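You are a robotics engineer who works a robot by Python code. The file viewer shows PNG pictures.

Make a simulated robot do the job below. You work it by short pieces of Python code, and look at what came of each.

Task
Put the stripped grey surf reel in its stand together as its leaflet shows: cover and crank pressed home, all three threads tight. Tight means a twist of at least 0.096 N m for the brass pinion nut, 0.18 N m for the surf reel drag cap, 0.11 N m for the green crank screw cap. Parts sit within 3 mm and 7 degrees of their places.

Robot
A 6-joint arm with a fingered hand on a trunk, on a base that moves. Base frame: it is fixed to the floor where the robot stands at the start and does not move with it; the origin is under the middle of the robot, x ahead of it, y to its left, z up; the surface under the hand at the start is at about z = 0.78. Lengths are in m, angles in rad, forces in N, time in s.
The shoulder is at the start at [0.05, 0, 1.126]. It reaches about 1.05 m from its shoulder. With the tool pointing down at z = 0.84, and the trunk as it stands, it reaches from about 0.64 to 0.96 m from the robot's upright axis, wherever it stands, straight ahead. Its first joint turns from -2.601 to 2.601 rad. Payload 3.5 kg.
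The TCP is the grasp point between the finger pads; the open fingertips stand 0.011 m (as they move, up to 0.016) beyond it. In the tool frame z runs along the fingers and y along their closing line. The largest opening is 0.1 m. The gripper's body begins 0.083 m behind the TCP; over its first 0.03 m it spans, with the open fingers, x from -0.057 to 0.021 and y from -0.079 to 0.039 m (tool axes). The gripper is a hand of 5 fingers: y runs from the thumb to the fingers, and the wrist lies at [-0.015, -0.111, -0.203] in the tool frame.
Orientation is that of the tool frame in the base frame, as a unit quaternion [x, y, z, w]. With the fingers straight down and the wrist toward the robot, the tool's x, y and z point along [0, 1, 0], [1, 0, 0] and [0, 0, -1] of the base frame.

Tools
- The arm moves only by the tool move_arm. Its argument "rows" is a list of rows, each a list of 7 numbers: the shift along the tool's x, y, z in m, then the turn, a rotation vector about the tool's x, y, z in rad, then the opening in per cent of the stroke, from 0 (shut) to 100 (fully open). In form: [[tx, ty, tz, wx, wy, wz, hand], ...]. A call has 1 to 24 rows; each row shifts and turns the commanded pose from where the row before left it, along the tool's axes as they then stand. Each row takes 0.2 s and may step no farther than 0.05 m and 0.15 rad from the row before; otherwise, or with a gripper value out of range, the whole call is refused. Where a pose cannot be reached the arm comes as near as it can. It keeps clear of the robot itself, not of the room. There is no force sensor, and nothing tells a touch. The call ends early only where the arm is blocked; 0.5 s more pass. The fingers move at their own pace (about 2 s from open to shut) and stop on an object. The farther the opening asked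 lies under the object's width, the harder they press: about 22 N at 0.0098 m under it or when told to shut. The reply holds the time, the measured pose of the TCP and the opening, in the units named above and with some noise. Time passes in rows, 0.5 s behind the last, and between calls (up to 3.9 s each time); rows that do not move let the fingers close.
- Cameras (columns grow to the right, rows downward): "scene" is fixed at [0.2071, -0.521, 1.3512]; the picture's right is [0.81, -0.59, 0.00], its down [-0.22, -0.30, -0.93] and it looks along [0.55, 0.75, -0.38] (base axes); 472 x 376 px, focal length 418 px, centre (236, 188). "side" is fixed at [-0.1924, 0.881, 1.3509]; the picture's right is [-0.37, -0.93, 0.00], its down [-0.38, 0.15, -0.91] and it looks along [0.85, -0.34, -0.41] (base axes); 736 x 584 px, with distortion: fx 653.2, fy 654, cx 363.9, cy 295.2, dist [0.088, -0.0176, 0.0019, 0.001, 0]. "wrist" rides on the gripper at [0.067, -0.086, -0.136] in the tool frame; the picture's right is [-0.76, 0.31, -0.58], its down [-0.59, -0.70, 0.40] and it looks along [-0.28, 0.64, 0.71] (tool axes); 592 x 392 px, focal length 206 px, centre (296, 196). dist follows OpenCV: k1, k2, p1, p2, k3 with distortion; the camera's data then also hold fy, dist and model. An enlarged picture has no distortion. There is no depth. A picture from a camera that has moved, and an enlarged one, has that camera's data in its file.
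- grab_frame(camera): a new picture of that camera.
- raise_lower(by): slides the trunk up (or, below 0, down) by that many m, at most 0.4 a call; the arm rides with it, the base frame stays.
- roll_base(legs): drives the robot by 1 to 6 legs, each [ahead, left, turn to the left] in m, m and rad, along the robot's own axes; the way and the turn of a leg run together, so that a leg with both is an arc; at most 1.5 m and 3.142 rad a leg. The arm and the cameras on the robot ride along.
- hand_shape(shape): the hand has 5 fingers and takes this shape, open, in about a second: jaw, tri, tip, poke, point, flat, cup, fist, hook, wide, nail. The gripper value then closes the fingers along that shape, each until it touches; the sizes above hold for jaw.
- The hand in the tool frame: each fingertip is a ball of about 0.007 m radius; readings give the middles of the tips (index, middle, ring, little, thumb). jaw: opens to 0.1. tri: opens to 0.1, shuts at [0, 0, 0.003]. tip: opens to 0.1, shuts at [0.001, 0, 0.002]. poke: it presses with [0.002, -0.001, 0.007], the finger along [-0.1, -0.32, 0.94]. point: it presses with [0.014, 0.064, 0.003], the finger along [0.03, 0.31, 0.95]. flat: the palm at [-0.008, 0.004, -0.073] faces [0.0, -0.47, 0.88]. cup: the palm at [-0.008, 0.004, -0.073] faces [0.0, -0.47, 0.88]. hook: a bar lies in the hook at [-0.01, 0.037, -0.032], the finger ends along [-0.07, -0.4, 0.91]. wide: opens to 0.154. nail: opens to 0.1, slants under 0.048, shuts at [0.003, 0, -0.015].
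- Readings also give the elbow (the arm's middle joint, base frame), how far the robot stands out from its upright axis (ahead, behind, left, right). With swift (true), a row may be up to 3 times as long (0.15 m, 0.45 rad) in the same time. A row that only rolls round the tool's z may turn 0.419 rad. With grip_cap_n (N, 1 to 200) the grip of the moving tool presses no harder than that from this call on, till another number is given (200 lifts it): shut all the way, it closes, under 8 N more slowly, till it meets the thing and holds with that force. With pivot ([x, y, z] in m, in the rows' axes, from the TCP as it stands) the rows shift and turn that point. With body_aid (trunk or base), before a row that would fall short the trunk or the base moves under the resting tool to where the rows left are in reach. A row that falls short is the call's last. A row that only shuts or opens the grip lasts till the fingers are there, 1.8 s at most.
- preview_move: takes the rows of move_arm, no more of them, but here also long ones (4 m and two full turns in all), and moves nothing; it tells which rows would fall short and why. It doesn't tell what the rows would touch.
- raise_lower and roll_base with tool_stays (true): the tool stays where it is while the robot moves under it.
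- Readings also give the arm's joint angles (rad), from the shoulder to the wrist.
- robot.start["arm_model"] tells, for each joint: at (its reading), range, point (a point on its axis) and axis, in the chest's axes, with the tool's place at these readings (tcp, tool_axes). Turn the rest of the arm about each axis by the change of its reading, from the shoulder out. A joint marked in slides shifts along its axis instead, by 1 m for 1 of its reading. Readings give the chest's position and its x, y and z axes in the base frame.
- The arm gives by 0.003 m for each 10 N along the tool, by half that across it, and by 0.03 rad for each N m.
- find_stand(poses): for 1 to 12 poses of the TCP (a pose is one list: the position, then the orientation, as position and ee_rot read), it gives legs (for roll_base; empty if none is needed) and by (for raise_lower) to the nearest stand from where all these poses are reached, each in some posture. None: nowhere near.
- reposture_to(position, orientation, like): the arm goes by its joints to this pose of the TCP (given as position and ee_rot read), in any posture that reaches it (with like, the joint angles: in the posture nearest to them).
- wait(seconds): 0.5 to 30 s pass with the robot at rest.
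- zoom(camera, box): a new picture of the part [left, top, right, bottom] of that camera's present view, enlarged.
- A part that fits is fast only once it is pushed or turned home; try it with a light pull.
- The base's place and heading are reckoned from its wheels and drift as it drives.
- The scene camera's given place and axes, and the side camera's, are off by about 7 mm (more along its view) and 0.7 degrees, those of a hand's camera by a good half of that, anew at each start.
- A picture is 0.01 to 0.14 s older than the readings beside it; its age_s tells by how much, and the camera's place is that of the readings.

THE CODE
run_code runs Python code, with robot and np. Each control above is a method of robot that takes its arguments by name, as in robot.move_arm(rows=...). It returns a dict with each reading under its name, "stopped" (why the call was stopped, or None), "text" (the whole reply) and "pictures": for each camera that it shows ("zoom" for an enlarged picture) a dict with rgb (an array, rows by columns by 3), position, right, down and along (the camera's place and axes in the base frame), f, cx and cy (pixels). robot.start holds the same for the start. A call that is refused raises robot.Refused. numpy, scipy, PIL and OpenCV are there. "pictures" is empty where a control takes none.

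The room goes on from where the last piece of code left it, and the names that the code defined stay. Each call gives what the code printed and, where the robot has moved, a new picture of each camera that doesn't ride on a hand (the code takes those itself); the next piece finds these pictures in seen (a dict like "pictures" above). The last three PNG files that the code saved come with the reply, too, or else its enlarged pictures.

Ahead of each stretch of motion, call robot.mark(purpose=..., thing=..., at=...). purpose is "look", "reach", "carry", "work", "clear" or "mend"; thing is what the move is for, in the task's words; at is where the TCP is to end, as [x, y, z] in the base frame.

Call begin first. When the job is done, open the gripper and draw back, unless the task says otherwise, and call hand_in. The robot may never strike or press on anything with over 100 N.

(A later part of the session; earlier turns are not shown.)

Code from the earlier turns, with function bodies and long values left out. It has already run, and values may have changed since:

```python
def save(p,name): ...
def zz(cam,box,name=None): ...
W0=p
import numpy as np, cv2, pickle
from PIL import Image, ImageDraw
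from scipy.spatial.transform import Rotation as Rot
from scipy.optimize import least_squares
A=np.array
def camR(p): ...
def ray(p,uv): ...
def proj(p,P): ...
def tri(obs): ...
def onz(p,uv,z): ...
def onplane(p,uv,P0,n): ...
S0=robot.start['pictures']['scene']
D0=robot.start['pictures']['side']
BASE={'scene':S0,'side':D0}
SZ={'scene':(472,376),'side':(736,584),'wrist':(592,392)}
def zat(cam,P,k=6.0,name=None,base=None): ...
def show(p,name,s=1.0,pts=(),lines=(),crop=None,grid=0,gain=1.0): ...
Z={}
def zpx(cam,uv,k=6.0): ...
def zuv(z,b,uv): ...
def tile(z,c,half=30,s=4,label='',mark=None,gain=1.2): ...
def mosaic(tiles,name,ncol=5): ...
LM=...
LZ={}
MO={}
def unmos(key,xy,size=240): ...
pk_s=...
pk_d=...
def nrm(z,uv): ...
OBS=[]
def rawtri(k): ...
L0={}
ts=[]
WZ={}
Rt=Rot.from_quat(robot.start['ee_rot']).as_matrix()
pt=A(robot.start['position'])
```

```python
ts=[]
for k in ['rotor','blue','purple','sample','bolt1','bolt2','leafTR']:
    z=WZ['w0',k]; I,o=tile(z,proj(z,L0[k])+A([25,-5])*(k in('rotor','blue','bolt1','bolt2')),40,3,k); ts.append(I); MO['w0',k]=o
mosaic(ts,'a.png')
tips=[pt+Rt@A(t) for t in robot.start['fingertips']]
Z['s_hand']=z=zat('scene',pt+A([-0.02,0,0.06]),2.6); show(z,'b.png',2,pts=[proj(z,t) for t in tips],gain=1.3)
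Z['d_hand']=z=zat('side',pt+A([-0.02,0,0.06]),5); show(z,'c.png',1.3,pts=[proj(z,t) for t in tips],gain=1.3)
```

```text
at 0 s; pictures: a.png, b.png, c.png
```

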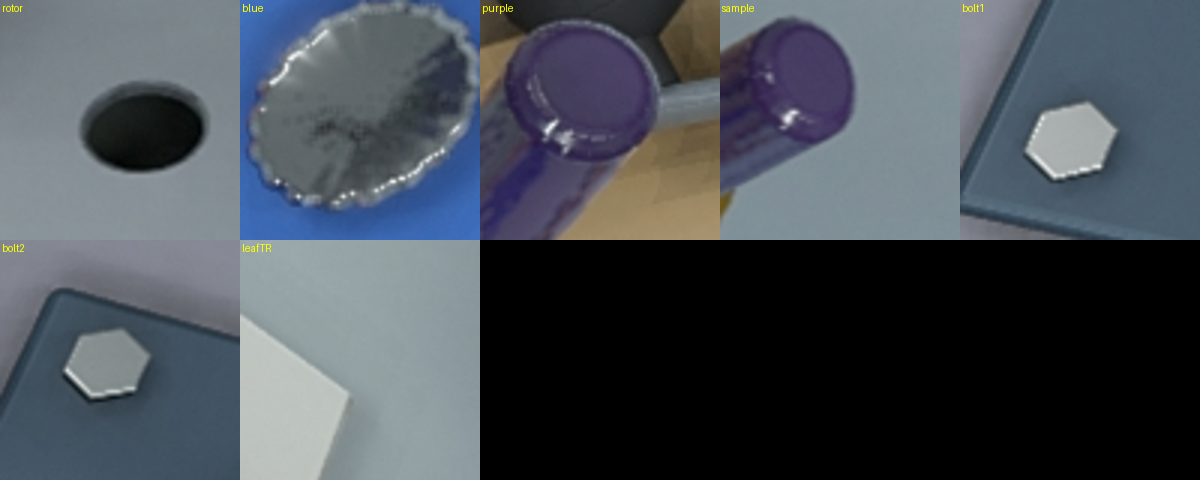

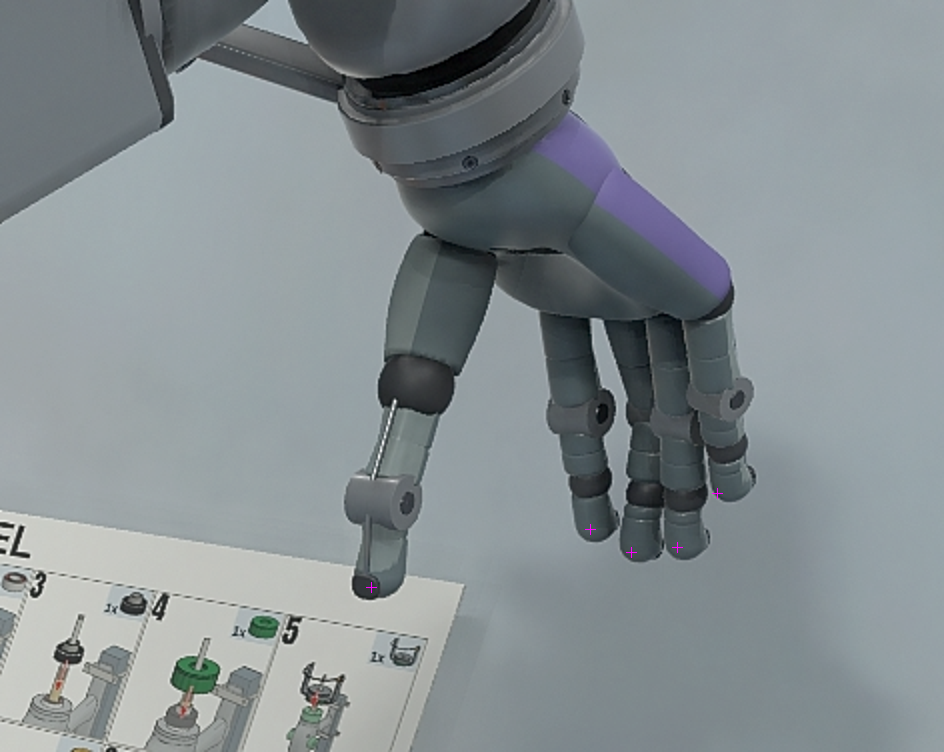

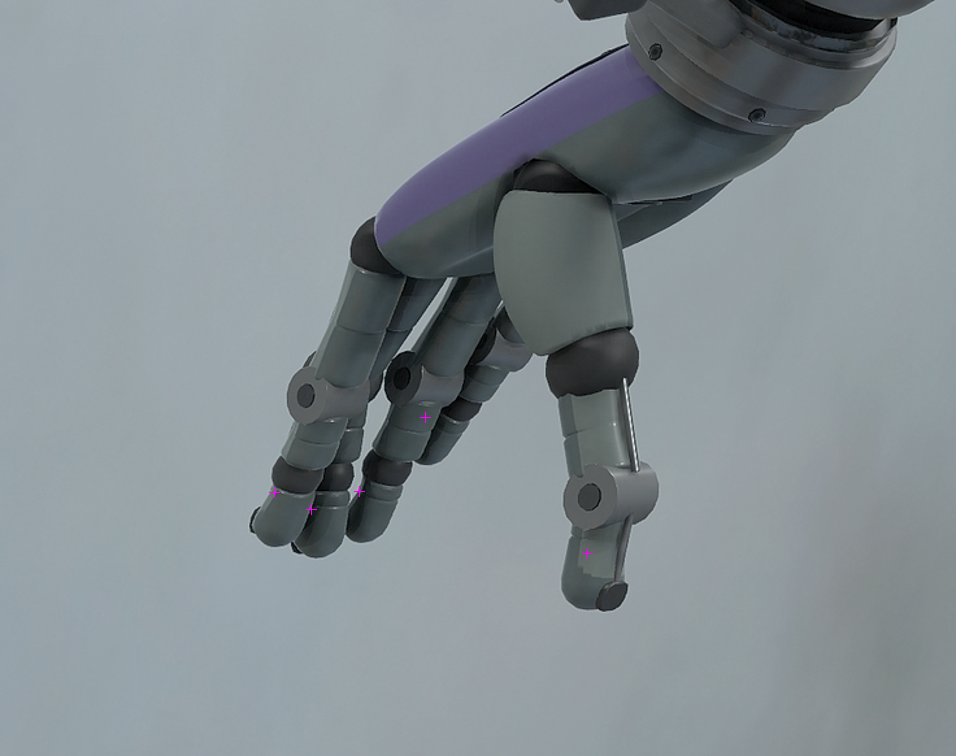

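```python
ba_src=r'''
from scipy.sparse import lil_matrix
def mk(P,R): T=np.eye(4);T[:3,:3]=R;T[:3,3]=P;return T
def orth(R):
    U,_,V=np.linalg.svd(R);return U@V
def dT(v): return mk(v[:3],Rot.from_rotvec(v[3:6]).as_matrix())
def camT(p): return mk(A(p['position']),orth(camR(p)))
def eT(e): return mk([e[0],e[1],0],Rot.from_euler('z',e[2]).as_matrix())
def toolT(r): return mk(A(r['position']),Rot.from_quat(r['ee_rot']).as_matrix())
def app(T,P): P=A(P,float); return P@T[:3,:3].T+T[:3,3]
inv=np.linalg.inv
def run_ba(verbose=True):
    lms=sorted({o[2] for o in OBS if isinstance(o[2],str)}); shots=sorted({o[1] for o in OBS if o[1] is not None})
    eps=sorted({SHOT[s]['ep'] for s in shots}-{0})
    ix={};n=0
    for k,m in [('scene',6),('side',6),('wrist',6)]+[(('ep',e),3) for e in eps]+[(('sh',s),6) for s in shots]+[(('lm',l),3) for l in lms]:
        ix[k]=slice(n,n+m);n+=m
    x0=np.zeros(n)
    for k in ix:
        if k in CAL: x0[ix[k]]=CAL[k]
        elif k[0]=='lm': x0[ix[k]]=L0[k[1]]
    def res(x,detail=False):
        C={c:inv(camT(BASE[c])@dT(x[ix[c]])) for c in('scene','side')}
        TT={};WC={}
        for s in shots:
            e=SHOT[s]['ep'];E=eT(x[ix['ep',e]]) if e else np.eye(4)
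            TT[s]=E@SHOT[s]['T']@dT(x[ix['sh',s]]); WC[s]=inv(TT[s]@TWC@dT(x[ix['wrist']]))
        r=[]
        for c,s,l,nn,sg in OBS:
            P=x[ix['lm',l]] if isinstance(l,str) else app(TT[s],l)
            q=app(WC[s] if c=='wrist' else C[c],P); r.append((q[:2]/q[2]-nn)/sg)
        if detail: return r
        for c in('scene','side'): r.append(x[ix[c]]/A([.005,.005,.009,.008,.008,.008]))
        r.append(x[ix['wrist']]/A([.003,.003,.005,.005,.005,.005]))
        for e in eps: r.append(x[ix['ep',e]]/A([.03,.03,.04]))
        for s in shots: r.append(x[ix['sh',s]]/SHSIG)
        for l in lms: r.append((x[ix['lm',l]]-L0[l])/0.1)
        for l1,l2 in VERT:
            if l1 in lms and l2 in lms: r.append((x[ix['lm',l1]]-x[ix['lm',l2]])[:2]/0.0002)
        for l1,l2 in LEVEL:
            if l1 in lms and l2 in lms: r.append((x[ix['lm',l1]]-x[ix['lm',l2]])[2:]/0.0002)
        return np.concatenate(r)
    so=least_squares(res,x0,loss='soft_l1',f_scale=2.0,x_scale=0.01,max_nfev=30)
    for k in ix: CAL[k]=so.x[ix[k]].copy()
    if verbose:
        rr=res(so.x,True)
        print('rms',np.sqrt(np.mean(np.square(rr))))
        for o,r in zip(OBS,rr):
            if np.abs(r).max()>2.5: print('  outlier',o[0],o[1],o[2],r)
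        cov=np.linalg.pinv(so.jac.T@so.jac); sd=np.sqrt(np.diag(cov))
        for k in ix:
            if k[0] not in('lm','sh'): print(k,CAL[k],'sd',sd[ix[k]])
    return so
def fix(p,cam,ep=None):
    """picture with corrected pose, in the frame of the robot's present readings"""
    ep=EP if ep is None else ep
    E=eT(CAL.get(('ep',ep),np.zeros(3)))
    T=camT(p)@dT(CAL[cam])
    if cam!='wrist': T=inv(E)@T
    q=dict(p);q['position']=T[:3,3];q['right']=T[:3,0];q['down']=T[:3,1];q['along']=T[:3,2];return q
def lm(l,ep=None):
    ep=EP if ep is None else ep
    return app(inv(eT(CAL.get(('ep',ep),np.zeros(3)))),CAL['lm',l])
'''
open('ba.py','w').write(ba_src); exec(ba_src)
CAL={};EP=0;VERT=[];LEVEL=[('bolt1','bolt2'),('leafTR','leafTL')]
SHSIG=A([.0003,.0003,.0003,.0015,.0015,.0015])
T0=toolT(robot.start); TWC=inv(T0)@camT(W0); print(TWC)
SHOT={'w0':{'T':T0,'ep':0}}
pk={'rotor':(143,127),'blue':(363,101),'purple':(588,79),'sample':(810,72),'bolt1':(1072,138),'bolt2':(108,362),'leafTR':(350,395)}
for k,xy in pk.items(): OBS.append(('wrist','w0',k,nrm(WZ['w0',k],unmos(('w0',k),xy)),1.0/1230))
ft=robot.start['fingertips']
for i,xy in {0:(595,521),1:(641,540),2:(686,538),3:(734,481),4:(379,573)}.items(): OBS.append(('scene','w0',A(ft[i]),nrm(Z['s_hand'],(A(xy)+.5)/2-.5),1.5/Z['s_hand']['f']))
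for i,xy in {0:(279,522),1:(321,533),2:(369,518),4:(589,582)}.items(): OBS.append(('side','w0',A(ft[i]),nrm(Z['d_hand'],(A(xy)+.5)/1.3-.5),3/Z['d_hand']['f']))
for i,dxy in {0:(-32,-12),1:(-21,-15)}.items():
    P=pt+Rt@A(ft[i]); q=app(inv(camT(W0)),P); OBS.append(('wrist','w0',A(ft[i]),q[:2]/q[2]+A(dxy)/1230,6/1230))
so=run_ba()
for k in L0: print(k,lm(k))
```

```text
[[-0.7574 -0.5875 -0.285   0.0675]
 [ 0.3057 -0.7046  0.6403 -0.0855]
 [-0.577   0.3979  0.7133 -0.1342]
 [ 0.      0.      0.      1.    ]]
rms 0.3726164392933965
scene [-0.0055 -0.0018  0.013  -0.0088  0.0115 -0.0135] sd [0.0022 0.0021 0.0035 0.0025 0.0029 0.002 ]
side [ 0.0018 -0.     -0.0052  0.0002 -0.0011 -0.0112] sd [0.0038 0.0028 0.0062 0.0025 0.0026 0.0023]
wrist [ 0.0046  0.003  -0.0038  0.0032 -0.0017  0.0027] sd [0.0007 0.0008 0.0012 0.003  0.0026 0.0028]
shaft [0.7049 0.306  1.0319]
bearing [0.557  0.8417 0.7991]
nut [0.4629 0.8638 0.7996]
cover [0.6872 0.8168 0.8011]
dragcap [0.6727 0.9068 0.8041]
rotor [0.8187 0.134  0.8064]
blue [ 0.698  -0.0109  0.8146]
purple [ 0.8329 -0.0044  1.0875]
sample [ 0.865  -0.1192  1.0877]
cork [0.601  0.2452 0.8856]
cone [0.5862 0.2979 0.8409]
star [0.49   0.5446 0.8013]
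boatpin [0.7248 0.5227 0.9037]
wgear [0.6119 0.6382 0.8002]
bolt2 [0.8497 0.0468 0.7927]
sbolt [0.7664 0.3649 0.7927]
leafTR [1.0668 0.1902 1.1169]
leafTL [0.9541 0.5927 1.1169]
bolt1 [0.7923 0.0309 0.7927]
at 0 s; pictures: none, as the robot has not moved
```

```python
def axm(p,uv,xy):
    """height and signed radial distance where the pixel's ray passes the vertical axis"""
    o,d=ray(p,uv); h=d[:2]; t=((A(xy[:2])-o[:2])@h)/(h@h); P=o+t*d; n=A([h[1],-h[0]])/np.linalg.norm(h)
    return round(P[2],4), round((P[:2]-A(xy[:2]))@n,4)
SH=lm('shaft'); z=fix(Z['d_shaft'],'side')
for n,uv in dict(top=(385,120),thrL=(372,168),thrR=(392,168),colL=(355,290),colR=(386,292),brL=(350,337),brR=(383,340),brthr=(365,367),bL=(341,445),bR=(375,448),topL=(281,452),topR=(432,463),pocL=(316,450),pocR=(397,455),rimL=(280,468)).items(): print(n,axm(z,uv,SH))
for k,nm in (('bearing','a.png'),('cover','b.png')):
    Z['d_'+k]=zat('side',lm(k)+A([0,0.0,0])+(A([-0.04,0,0]) if k=='bearing' else A([0,0.045,0])),6,nm,base=fix(D0,'side'))
Z['d_scap']=zat('side',[0.45,0.65,0.80],6,'c.png',base=fix(D0,'side'))
```

```text
top (np.float64(1.0315), np.float64(0.0))
thrL (np.float64(1.0174), np.float64(-0.0024))
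thrR (np.float64(1.0178), np.float64(0.0031))
colL (np.float64(0.9813), np.float64(-0.0042))
colR (np.float64(0.9813), np.float64(0.0045))
brL (np.float64(0.9671), np.float64(-0.0045))
brR (np.float64(0.9669), np.float64(0.0048))
brthr (np.float64(0.9584), np.float64(0.0005))
bL (np.float64(0.9341), np.float64(-0.0044))
bR (np.float64(0.934), np.float64(0.0053))
topL (np.float64(0.9306), np.float64(-0.0212))
topR (np.float64(0.9309), np.float64(0.0217))
pocL (np.float64(0.932), np.float64(-0.0114))
pocR (np.float64(0.9324), np.float64(0.0117))
rimL (np.float64(0.9257), np.float64(-0.0212))
at 0 s; pictures: a.png, b.png, c.png
```

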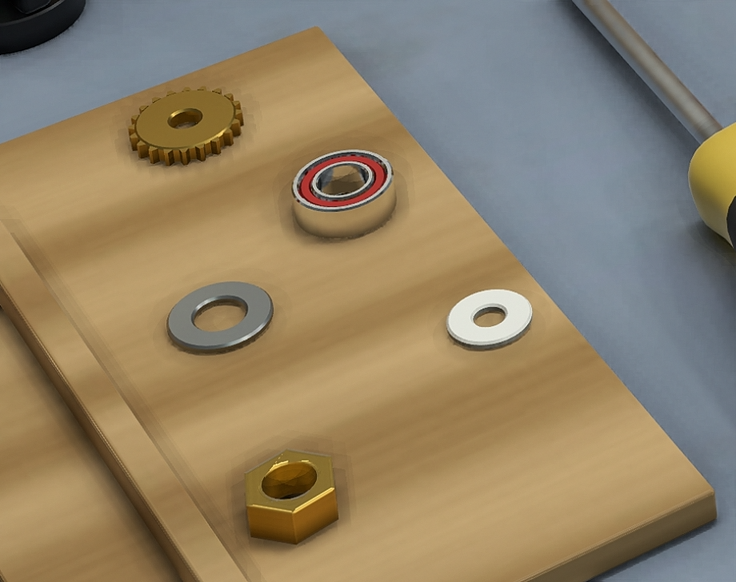

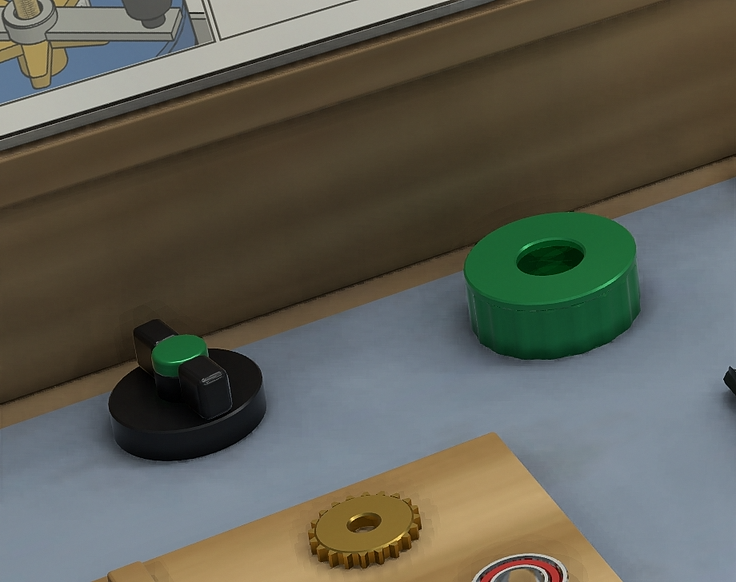

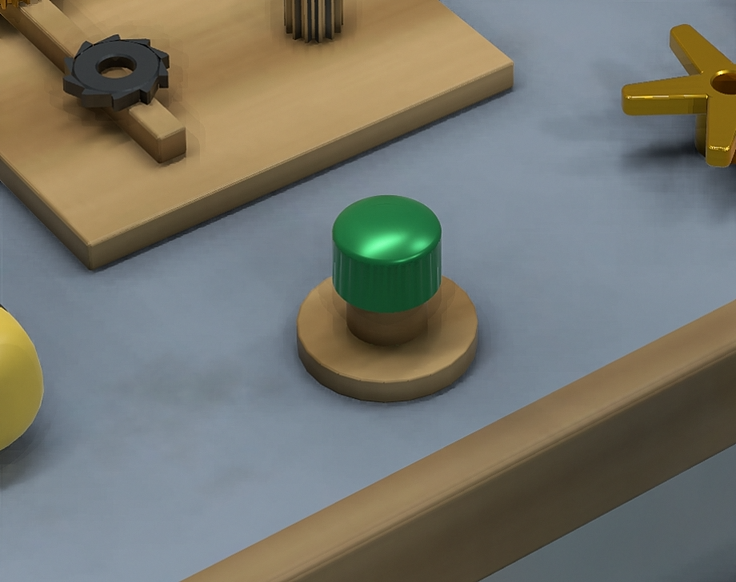

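```python
fit_src=r'''
from scipy.ndimage import map_coordinates, gaussian_filter
def basis(n):
    n=A(n,float);n=n/np.linalg.norm(n);a=A([1.,0,0]) if abs(n[0])<0.9 else A([0,0,1.])
    e1=a-n*(a@n);e1/=np.linalg.norm(e1);return e1,np.cross(n,e1),n
def circ(C,r,n=(0,0,1),N=90,ang=None):
    e1,e2,_=basis(n);t=np.linspace(0,2*np.pi,N,endpoint=False) if ang is None else ang
    return A(C)+r*(np.outer(np.cos(t),e1)+np.outer(np.sin(t),e2))
def arc(p,C,n,side,N=40,half=80):
    """angles of the half of a circle that faces the camera (near) or away (far)"""
    if side=='all': return np.linspace(0,2*np.pi,2*N,endpoint=False)
    e1,e2,_=basis(n);v=A(p['position'])-A(C);a=np.arctan2(v@e2,v@e1)
    if isinstance(side,(tuple,list)): return a+np.radians(np.concatenate([np.linspace(s0,s1,max(3,int(N*(s1-s0)/160))) for s0,s1 in side]))
    if side=='far': a+=np.pi
    return a+np.radians(np.linspace(-half,half,N))
def edge_find(im,uv,nrm_,w,sig=0.8):
    s=np.arange(-w,w+.01,.25);X=uv[:,None,:]+s[None,:,None]*nrm_[:,None,:]
    v=np.stack([map_coordinates(im[...,c],[X[...,1],X[...,0]],order=1,mode='nearest') for c in range(3)],-1)
    g=np.linalg.norm(np.gradient(v,axis=1),axis=-1)*4
    g=g*np.exp(-0.5*(s/(w*1.2))**2)
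    k=g.argmax(1);ok=(k>0)&(k<len(s)-1)&(uv[:,0]>2)&(uv[:,1]>2)&(uv[:,0]<im.shape[1]-3)&(uv[:,1]<im.shape[0]-3)
    return uv+s[k][:,None]*nrm_,g.max(1)*ok
def fitcurves(model,x0,ws=(6,3,2),prior=None,gmin=2.0,sig=0.8):
    """model(x) -> list of (pic, Nx3 points along a curve)"""
    x=A(x0,float);ims={}
    for w in ws:
        tg=[]
        for p,P in model(x):
            if id(p) not in ims: ims[id(p)]=gaussian_filter(p['rgb'].astype(float),(sig,sig,0))
            uv=proj(p,P);t=np.gradient(uv,axis=0);t/=np.linalg.norm(t,axis=1)[:,None]+1e-12;n=np.stack([t[:,1],-t[:,0]],1)
            e,g=edge_find(ims[id(p)],uv,n,w);tg.append((e,n,np.clip(g/8,0,1)*(g>gmin)))
        def res(y):
            r=[((proj(p,P)-e)*n).sum(1)*g for (p,P),(e,n,g) in zip(model(y),tg)]
            if prior is not None: r.append((y-A(x0))/A(prior))
            return np.concatenate(r)
        so=least_squares(res,x,loss='cauchy',f_scale=0.7,x_scale=1e-3);x=so.x
    return x,float(np.median(np.abs(so.fun)))
def ring(p,C,specs,n=(0,0,1)):
    n=A(n,float)/np.linalg.norm(n)
    return [(p,circ(A(C)+n*dz,r,n,ang=arc(p,C,n,side))) for r,dz,side in specs]
def sil(p,C,r,z0,z1,n=(0,0,1),N=15,sides=(1,-1)):
    n=A(n,float)/np.linalg.norm(n);v=A(p['position'])-A(C);v=v-n*(v@n);D=np.linalg.norm(v);v/=D;w=np.cross(n,v)
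    c=r/D;s=np.sqrt(1-c*c)
    return [(p,A(C)+r*(c*v+sg*s*w)+np.outer(np.linspace(z0,z1,N),n)) for sg in sides]
def ovl(p,curves,name=None,s=2,pad=25,gain=1.3,size=None):
    L=[proj(p,P) for q,P in curves if q is p];U=np.concatenate(L)
    if size: 
        c=(U.min(0)+U.max(0))/2; h=size/s/2; crop=[c[0]-h,c[1]-h,c[0]+h,c[1]+h]
    else: crop=[*(U.min(0)-pad),*(U.max(0)+pad)]
    return show(p,name,s,lines=L,crop=crop,gain=gain)
def sheet(ims,name,ncol=3):
    w=max(i.width for i in ims);h=max(i.height for i in ims);n=len(ims)
    M=Image.new('RGB',(w*min(ncol,n),h*((n+ncol-1)//ncol)))
    for i,t in enumerate(ims): M.paste(t,((i%ncol)*w,(i//ncol)*h))
    M.save(name)
'''
open('fit.py','w').write(fit_src); exec(fit_src)
def FZ(cam,P,k=6.0,name=None):
    b=fix(BASE[cam],cam) if cam!='wrist' else fix(robot.grab_frame(camera='wrist')['pictures']['wrist'],'wrist')
    z=zat(cam,P,k,name,base=b); return fix(z,cam)
zb=fix(Z['d_bearing'],'side'); zs=FZ('scene',[0.52,0.85,0.79])
PART={}
ims=[]
for k,uv,zt,ro,ri,h in [('bearing',(343,180),0.799,.011,.005,.008),('gear',(185,118),0.7935,.0125,.0035,.003),('washer',(220,314),0.7915,.011,.0057,.0015),('white',(489,316),0.7915,.009,.0034,.0015)]:
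    C=onz(zb,uv,zt)
    def model(x):
        sp=[(x[3],0,'far'),(x[3],-x[5],'near'),(x[4],0,'near')]
        return ring(zb,x[:3],sp)+ring(zs,x[:3],sp[:2])
    x,e=fitcurves(model,[*C,ro,ri,h],prior=[.01,.01,.01,.002,.002,.002]); print(k,x,e); PART[k]=x
    ims+= [ovl(zb,model(x),s=2,size=300),ovl(zs,model(x),s=5,size=300)]
sheet(ims,'a.png',4)
```

```text
bearing [0.5562 0.8416 0.7999 0.0098 0.0055 0.009 ] 0.28945178488832
gear [0.5971 0.8718 0.7953 0.0118 0.0033 0.0035] 0.3385276726056688
washer [0.5276 0.8714 0.7935 0.0108 0.0055 0.0018] 0.25964882163085695
white [0.5067 0.8181 0.7933 0.0088 0.0035 0.0004] 0.018369455185514062
at 0 s; pictures: a.png
```

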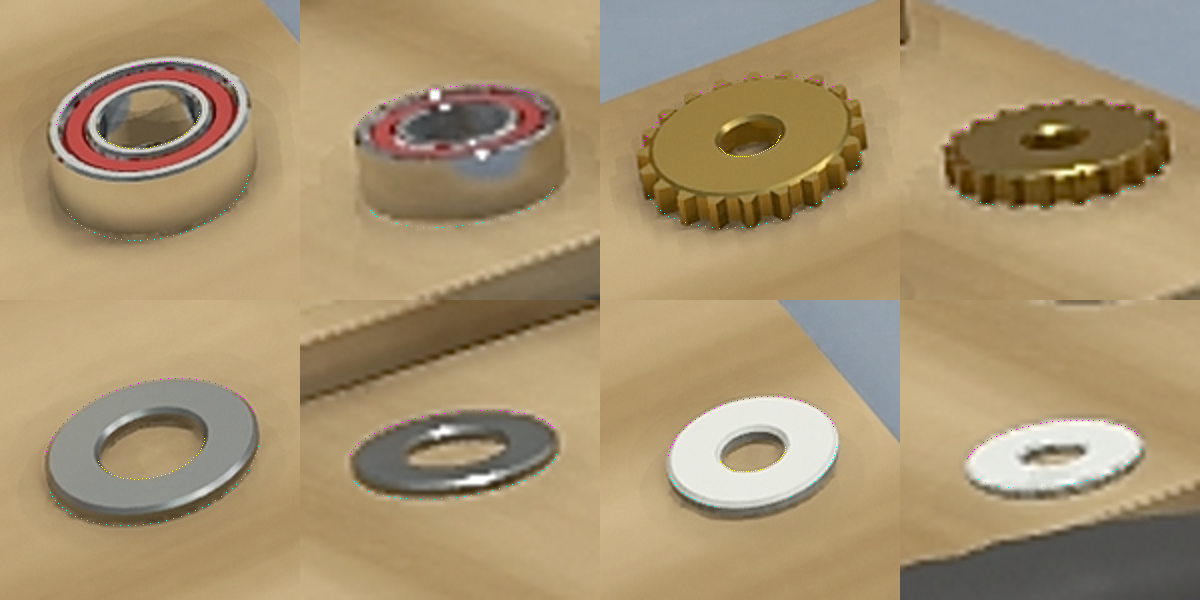

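```python
ims=[]
def fitcyl(k,C,ro,ri,h,cams=('side','scene'),size=300,sides=True):
    zs_=[FZ(c,C) for c in cams]
    def model(x):
        out=[]
        for z in zs_:
            out+=ring(z,x[:3],[(x[3],0,'far'),(x[3],-x[5],'near')]+([(x[4],0,'near')] if ri else []))
            if sides: out+=sil(z,x[:3],x[3],-x[5]*0.15,-x[5]*0.85)
        return out
    x,e=fitcurves(model,[*C,ro,ri or 0,h],prior=[.01,.01,.01,.002,.002,.002]); print(k,x,e); PART[k]=x
    for z in zs_:
        sc=size/(2.8*max(ro,h*0.6)*z['f']/((A(C)-z['position'])@z['along']))
        ims.append(ovl(z,model(x),s=sc,size=size))
    return x
fitcyl('cover',lm('cover'),.0205,.008,.018)
fitcyl('dragcap',lm('dragcap')-A([0,0,.013]),.0185,None,.009)
z=FZ('side',[0.45,0.65,0.8]);z2=FZ('scene',[0.45,0.65,0.8]); show(z2,'b.png',2)
P=onz(fix(Z['d_scap'],'side'),(387,228),0.81);print(P)
fitcyl('scap',P,.011,None,.013)
sheet(ims,'a.png',4)
zc=FZ('scene',[0.78,0.14,0.81],5);show(zc,'c.png',2)
```

```text
cover [0.6872 0.817  0.8011 0.021  0.0087 0.0169] 0.2022287720479991
dragcap [0.6722 0.9071 0.7926 0.0176 0.     0.0084] 0.1861197577825341
[0.4572 0.6425 0.81  ]
scap [0.4586 0.642  0.8086 0.0119 0.     0.013 ] 0.16797378822403436
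at 0 s; pictures: b.png, a.png, c.png
```

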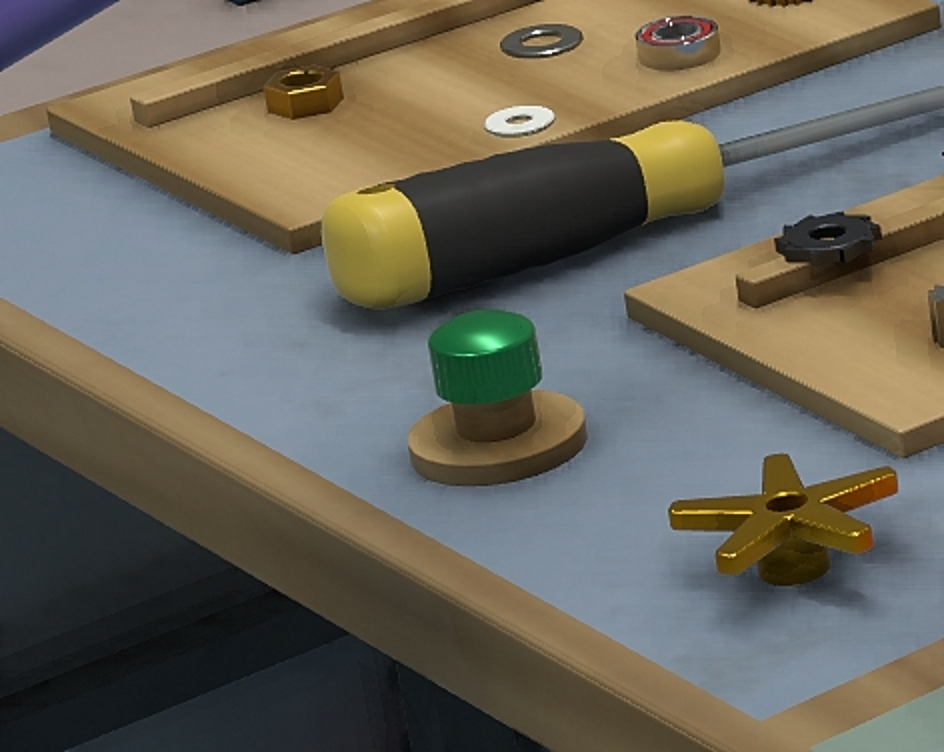

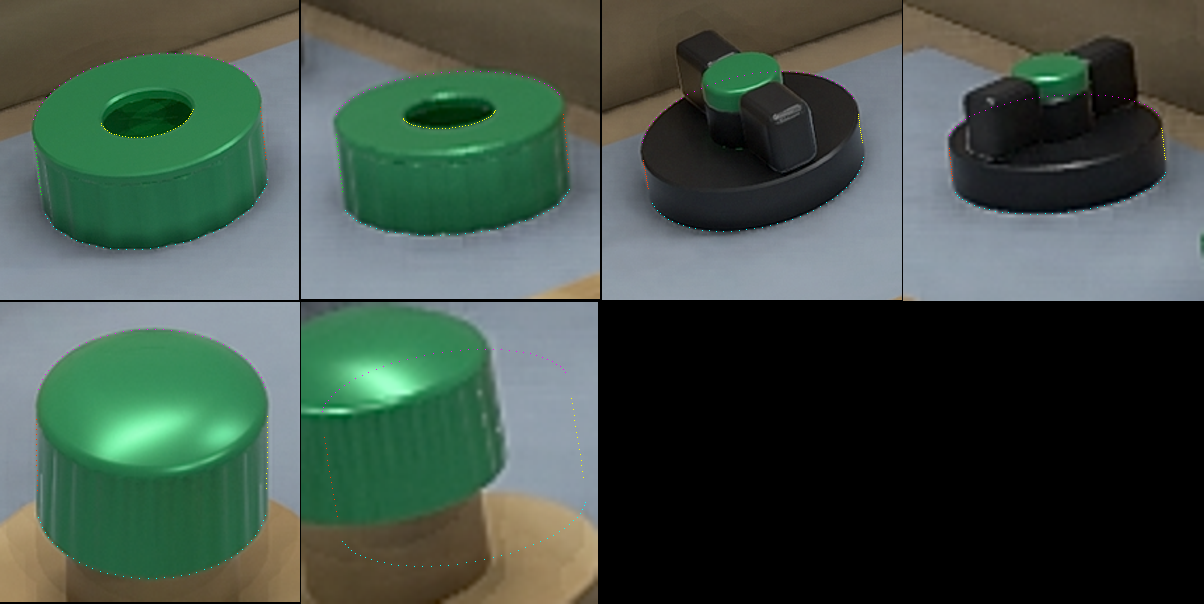

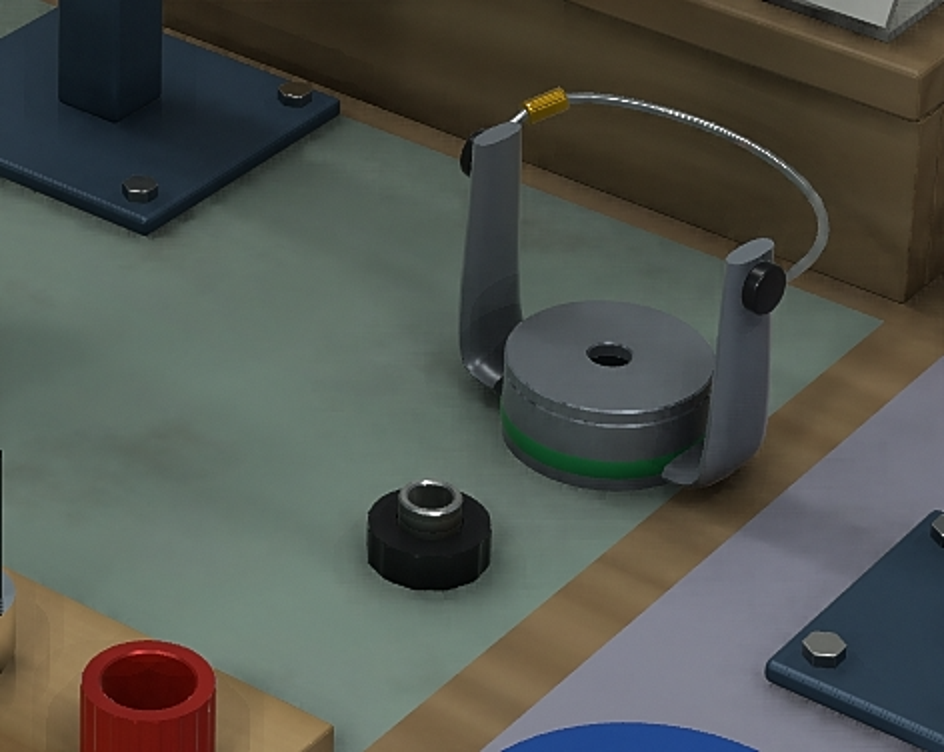

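```python
ims=[]
P=onz(fix(Z['d_scap'],'side'),(387,228),0.8175);fitcyl('scap',P,.0118,None,.013)
P=onz(zc,(215,257),0.796);print(P); fitcyl('clutch',P,.014,None,.012,cams=('scene','wrist'))
fitcyl('rotor',lm('rotor'),.0255,.0055,.022,cams=('scene','wrist','side'),sides=False)
sheet(ims,'a.png',4)
Z['w_crank']=FZ('wrist',[0.96,-0.06,0.80],4.5);show(Z['w_crank'],'b.png',2,grid=50)
Z['w_rotor']=FZ('wrist',[0.81,0.13,0.81],5);show(Z['w_rotor'],'c.png',2,grid=50)
```

```text
scap [0.449  0.6455 0.8166 0.0117 0.     0.0129] 0.20858092514554272
[0.7488 0.1174 0.796 ]
clutch [0.7497 0.1186 0.7935 0.0144 0.     0.0097] 0.26725174476312513
rotor [0.8186 0.1339 0.8062 0.0255 0.0055 0.0225] 0.2466137279677889
at 0 s; pictures: a.png, b.png, c.png
```

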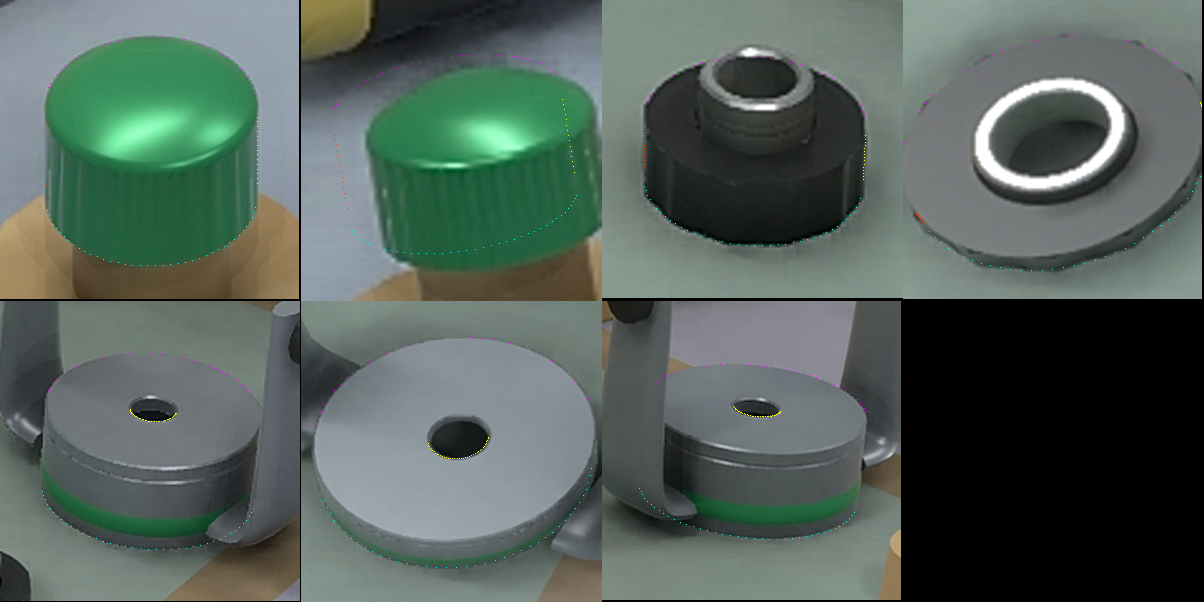

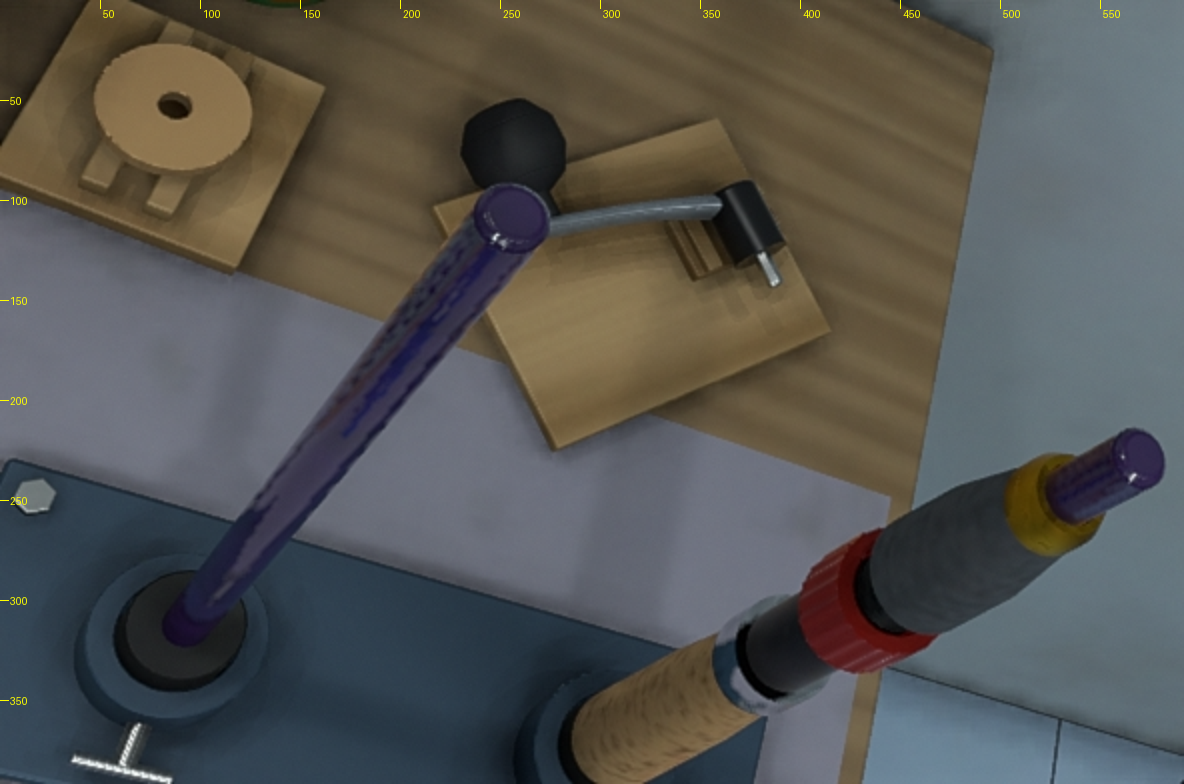

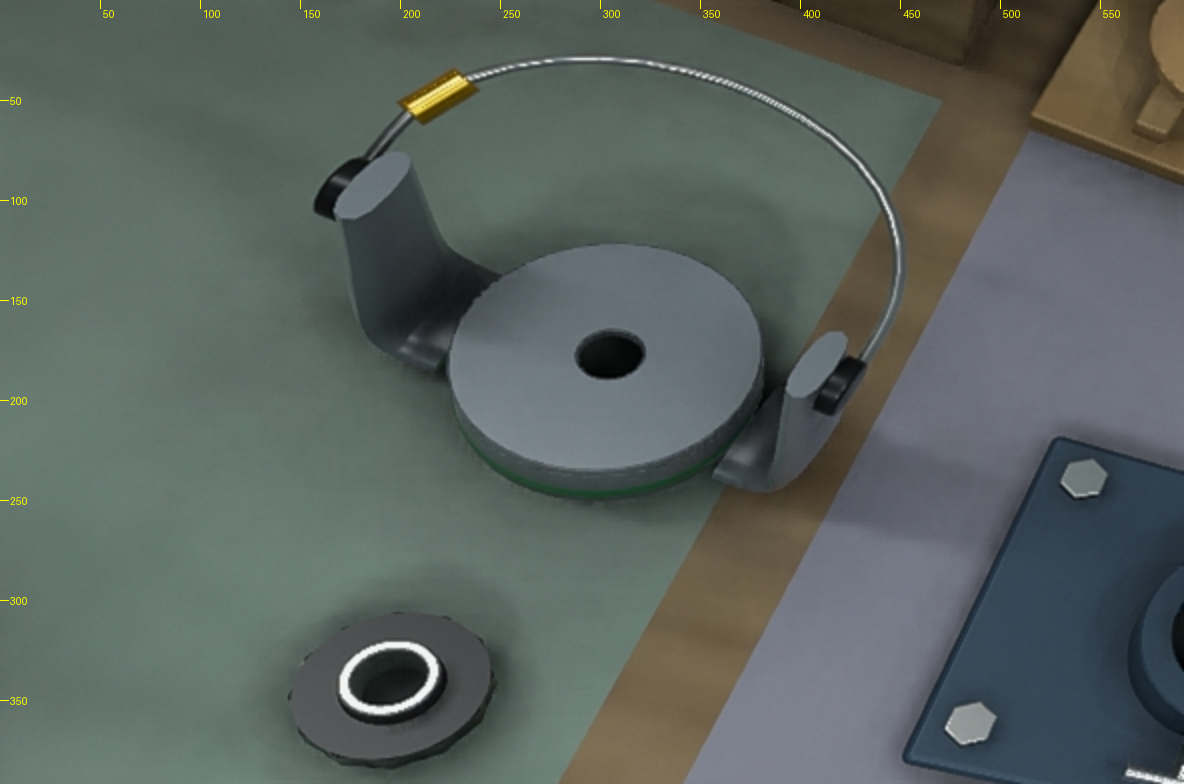

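```python
h2=lambda xy,s=2:(A(xy)+.5)/s-.5
for n,a,b in [('armL',(497,135),(374,185)),('armR',(750,252),(817,364)),('roller',(546,104),(439,97))]:
    P,e=tri([(zc,h2(a)),(Z['w_rotor'],h2(b))]);print(n,P,e,P-lm('rotor'));PART[n]=P
P=onz(zz and fix(D0,'side'),(521,254),0.80);print(P)
Z['d_crank']=FZ('side',[0.97,-0.07,0.80],6,'a.png')
Z['s_crank']=FZ('scene',[0.97,-0.07,0.80],6);show(Z['s_crank'],'b.png',2)
Z['s_body']=FZ('scene',[0.72,0.30,0.89],5);show(Z['s_body'],'c.png',2)
fitcyl('scap',onz(fix(Z['d_scap'],'side'),(387,228),0.8143),.0118,None,.013)
```

```text
armL [0.8128 0.1726 0.8517] [0.00017042997752091972, 0.00017042997752101497] [-0.0059  0.0386  0.0453]
armR [0.8247 0.095  0.8519] [5.470327472444801e-05, 5.470327472443386e-05] [ 0.006  -0.0391  0.0455]
roller [0.8327 0.1778 0.852 ] [0.0001383366149283516, 0.00013833661492839352] [0.0141 0.0437 0.0456]
[ 1.0448 -0.0262  0.8   ]
scap [0.452  0.6444 0.8141 0.0117 0.     0.013 ] 0.2274722517031967
at 0 s; pictures: a.png, b.png, c.png
```

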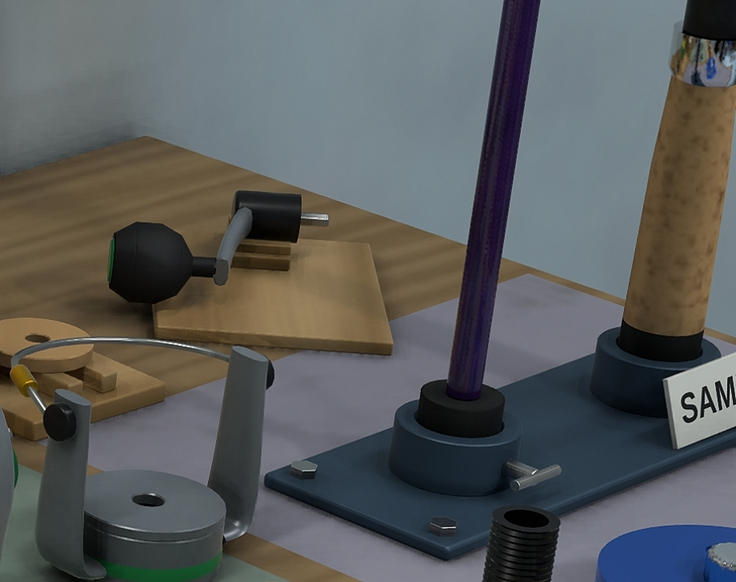

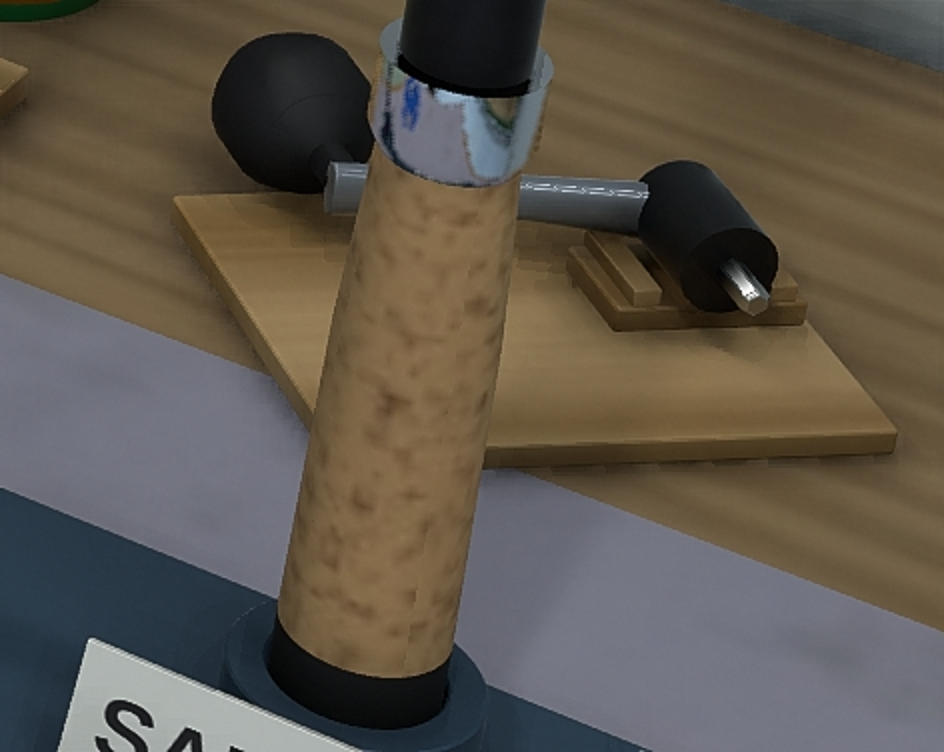

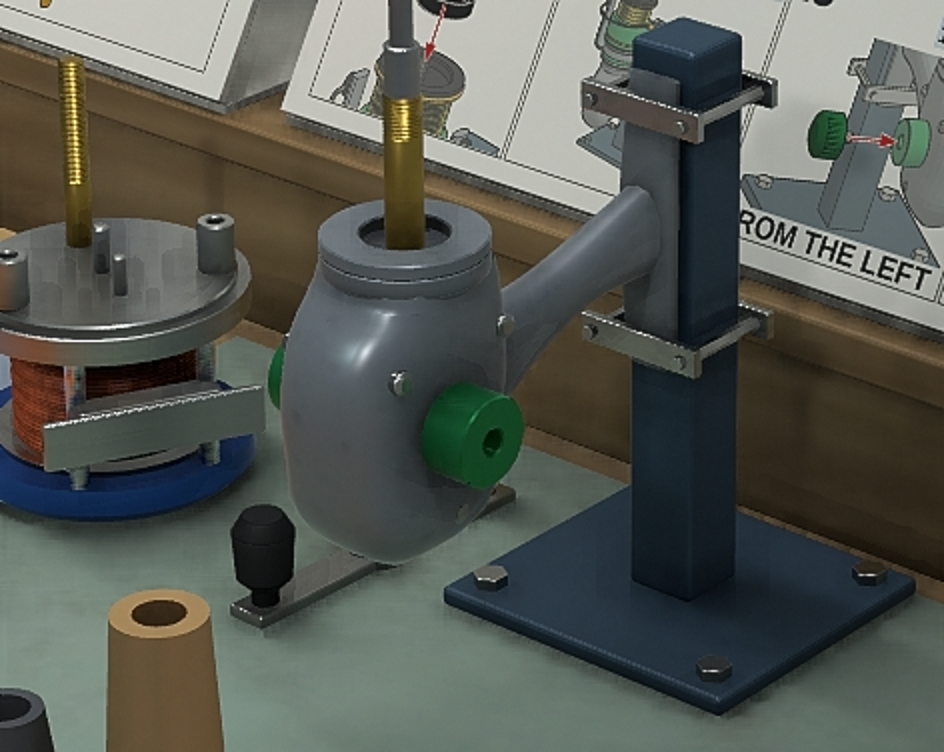

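```python
zd=fix(Z['d_body'],'side'); zs=Z['s_body']
B={}
for n,a,b in [('boltFL',(490,574),(200,465)),('boltFR',(713,665),(351,409)),('posttop',(687,32),(232,17)),('clampU_L',(592,100),(241,81)),('clampU_R',(681,127),(306,62)),('clampL_L',(590,331),(229,254)),('clampL_R',(679,364),(295,234))]:
    P,e=tri([(zs,h2(a)),(zd,b)]);print(n,P,np.round(e,4));B[n]=P
B['boltBR']=onz(zs,h2((869,569)),B['boltFR'][2]);B['boltBL']=onz(zd,(79,401),B['boltFR'][2]);print(B['boltBR'],B['boltBL'])
for a,b in (('boltFR','boltFL'),('boltBR','boltBL'),('boltFR','boltBR'),('boltFL','boltBL'),('clampU_R','clampU_L')):
    d=B[b]-B[a];print(a,b,np.degrees(np.arctan2(d[1],d[0])),np.linalg.norm(d))
c=(B['boltFL']+B['boltFR']+B['boltBL']+B['boltBR'])/4; d=c-SH;print('centre',c,np.degrees(np.arctan2(d[1],d[0])),np.linalg.norm(d[:2]))
CR={}
for n,a,b,c_ in [('pin',(756,302),(327,220),(775,284)),('knob',(292,112),(148,262),(513,149)),('hubface',(730,270),(299,217),(759,254))]:
    P,e=tri([(Z['s_crank'],h2(a)),(Z['d_crank'],b),(Z['w_crank'],h2(c_))]);print(n,P,np.round(e,4));CR[n]=P
z=FZ('scene',[0.715,0.27,0.885],6);Z['s_hub']=z;show(z,'a.png',6,crop=[180,130,300,250],gain=1.5)
z=FZ('side',[0.70,0.34,0.885],6);Z['d_hub']=z;show(z,'b.png',5,crop=[290,210,450,370],gain=1.5)
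z=FZ('scene',[1.02,0.04,0.81],6);Z['s_spool']=z;z2=Z['w_spool']=FZ('wrist',[1.02,0.04,0.81],6)
sheet([show(z,None,1.5),show(z2,None,1.5)],'c.png')
```

```text
boltFL [0.7658 0.3643 0.7925] [0.0001 0.0001]
boltFR [0.7874 0.2879 0.7924] [0.0003 0.0003]
posttop [0.8118 0.337  0.9519] [0.0004 0.0004]
clampU_L [0.787 0.345 0.936] [0.0001 0.0001]
clampU_R [0.7942 0.3144 0.937 ] [0.0001 0.0001]
clampL_L [0.7869 0.346  0.8679] [0.0004 0.0004]
clampL_R [0.794  0.3145 0.8685] [0.0004 0.0004]
[0.8543 0.3066 0.7924] [0.8315 0.3839 0.7924]
boltFR boltFL 105.77755471708494 0.07936511547666865
boltBR boltBL 106.41478783067586 0.08050411208727458
boltFR boltBR 15.611843159813926 0.06941350753527288
boltFL boltBL 16.557980080690534 0.06852433290857211
clampU_R clampU_L 103.21780556614486 0.03140810969318071
centre [0.8098 0.3357 0.7925] 15.796618911532388 0.10894641135732505
pin [ 1.0293 -0.0914  0.8056] [0.0002 0.0002 0.0003]
knob [1.0134 0.0047 0.8058] [0.0003 0.0004 0.0006]
hubface [ 1.0352 -0.0817  0.8059] [0.0005 0.0005 0.0008]
at 0 s; pictures: a.png, b.png, c.png
```

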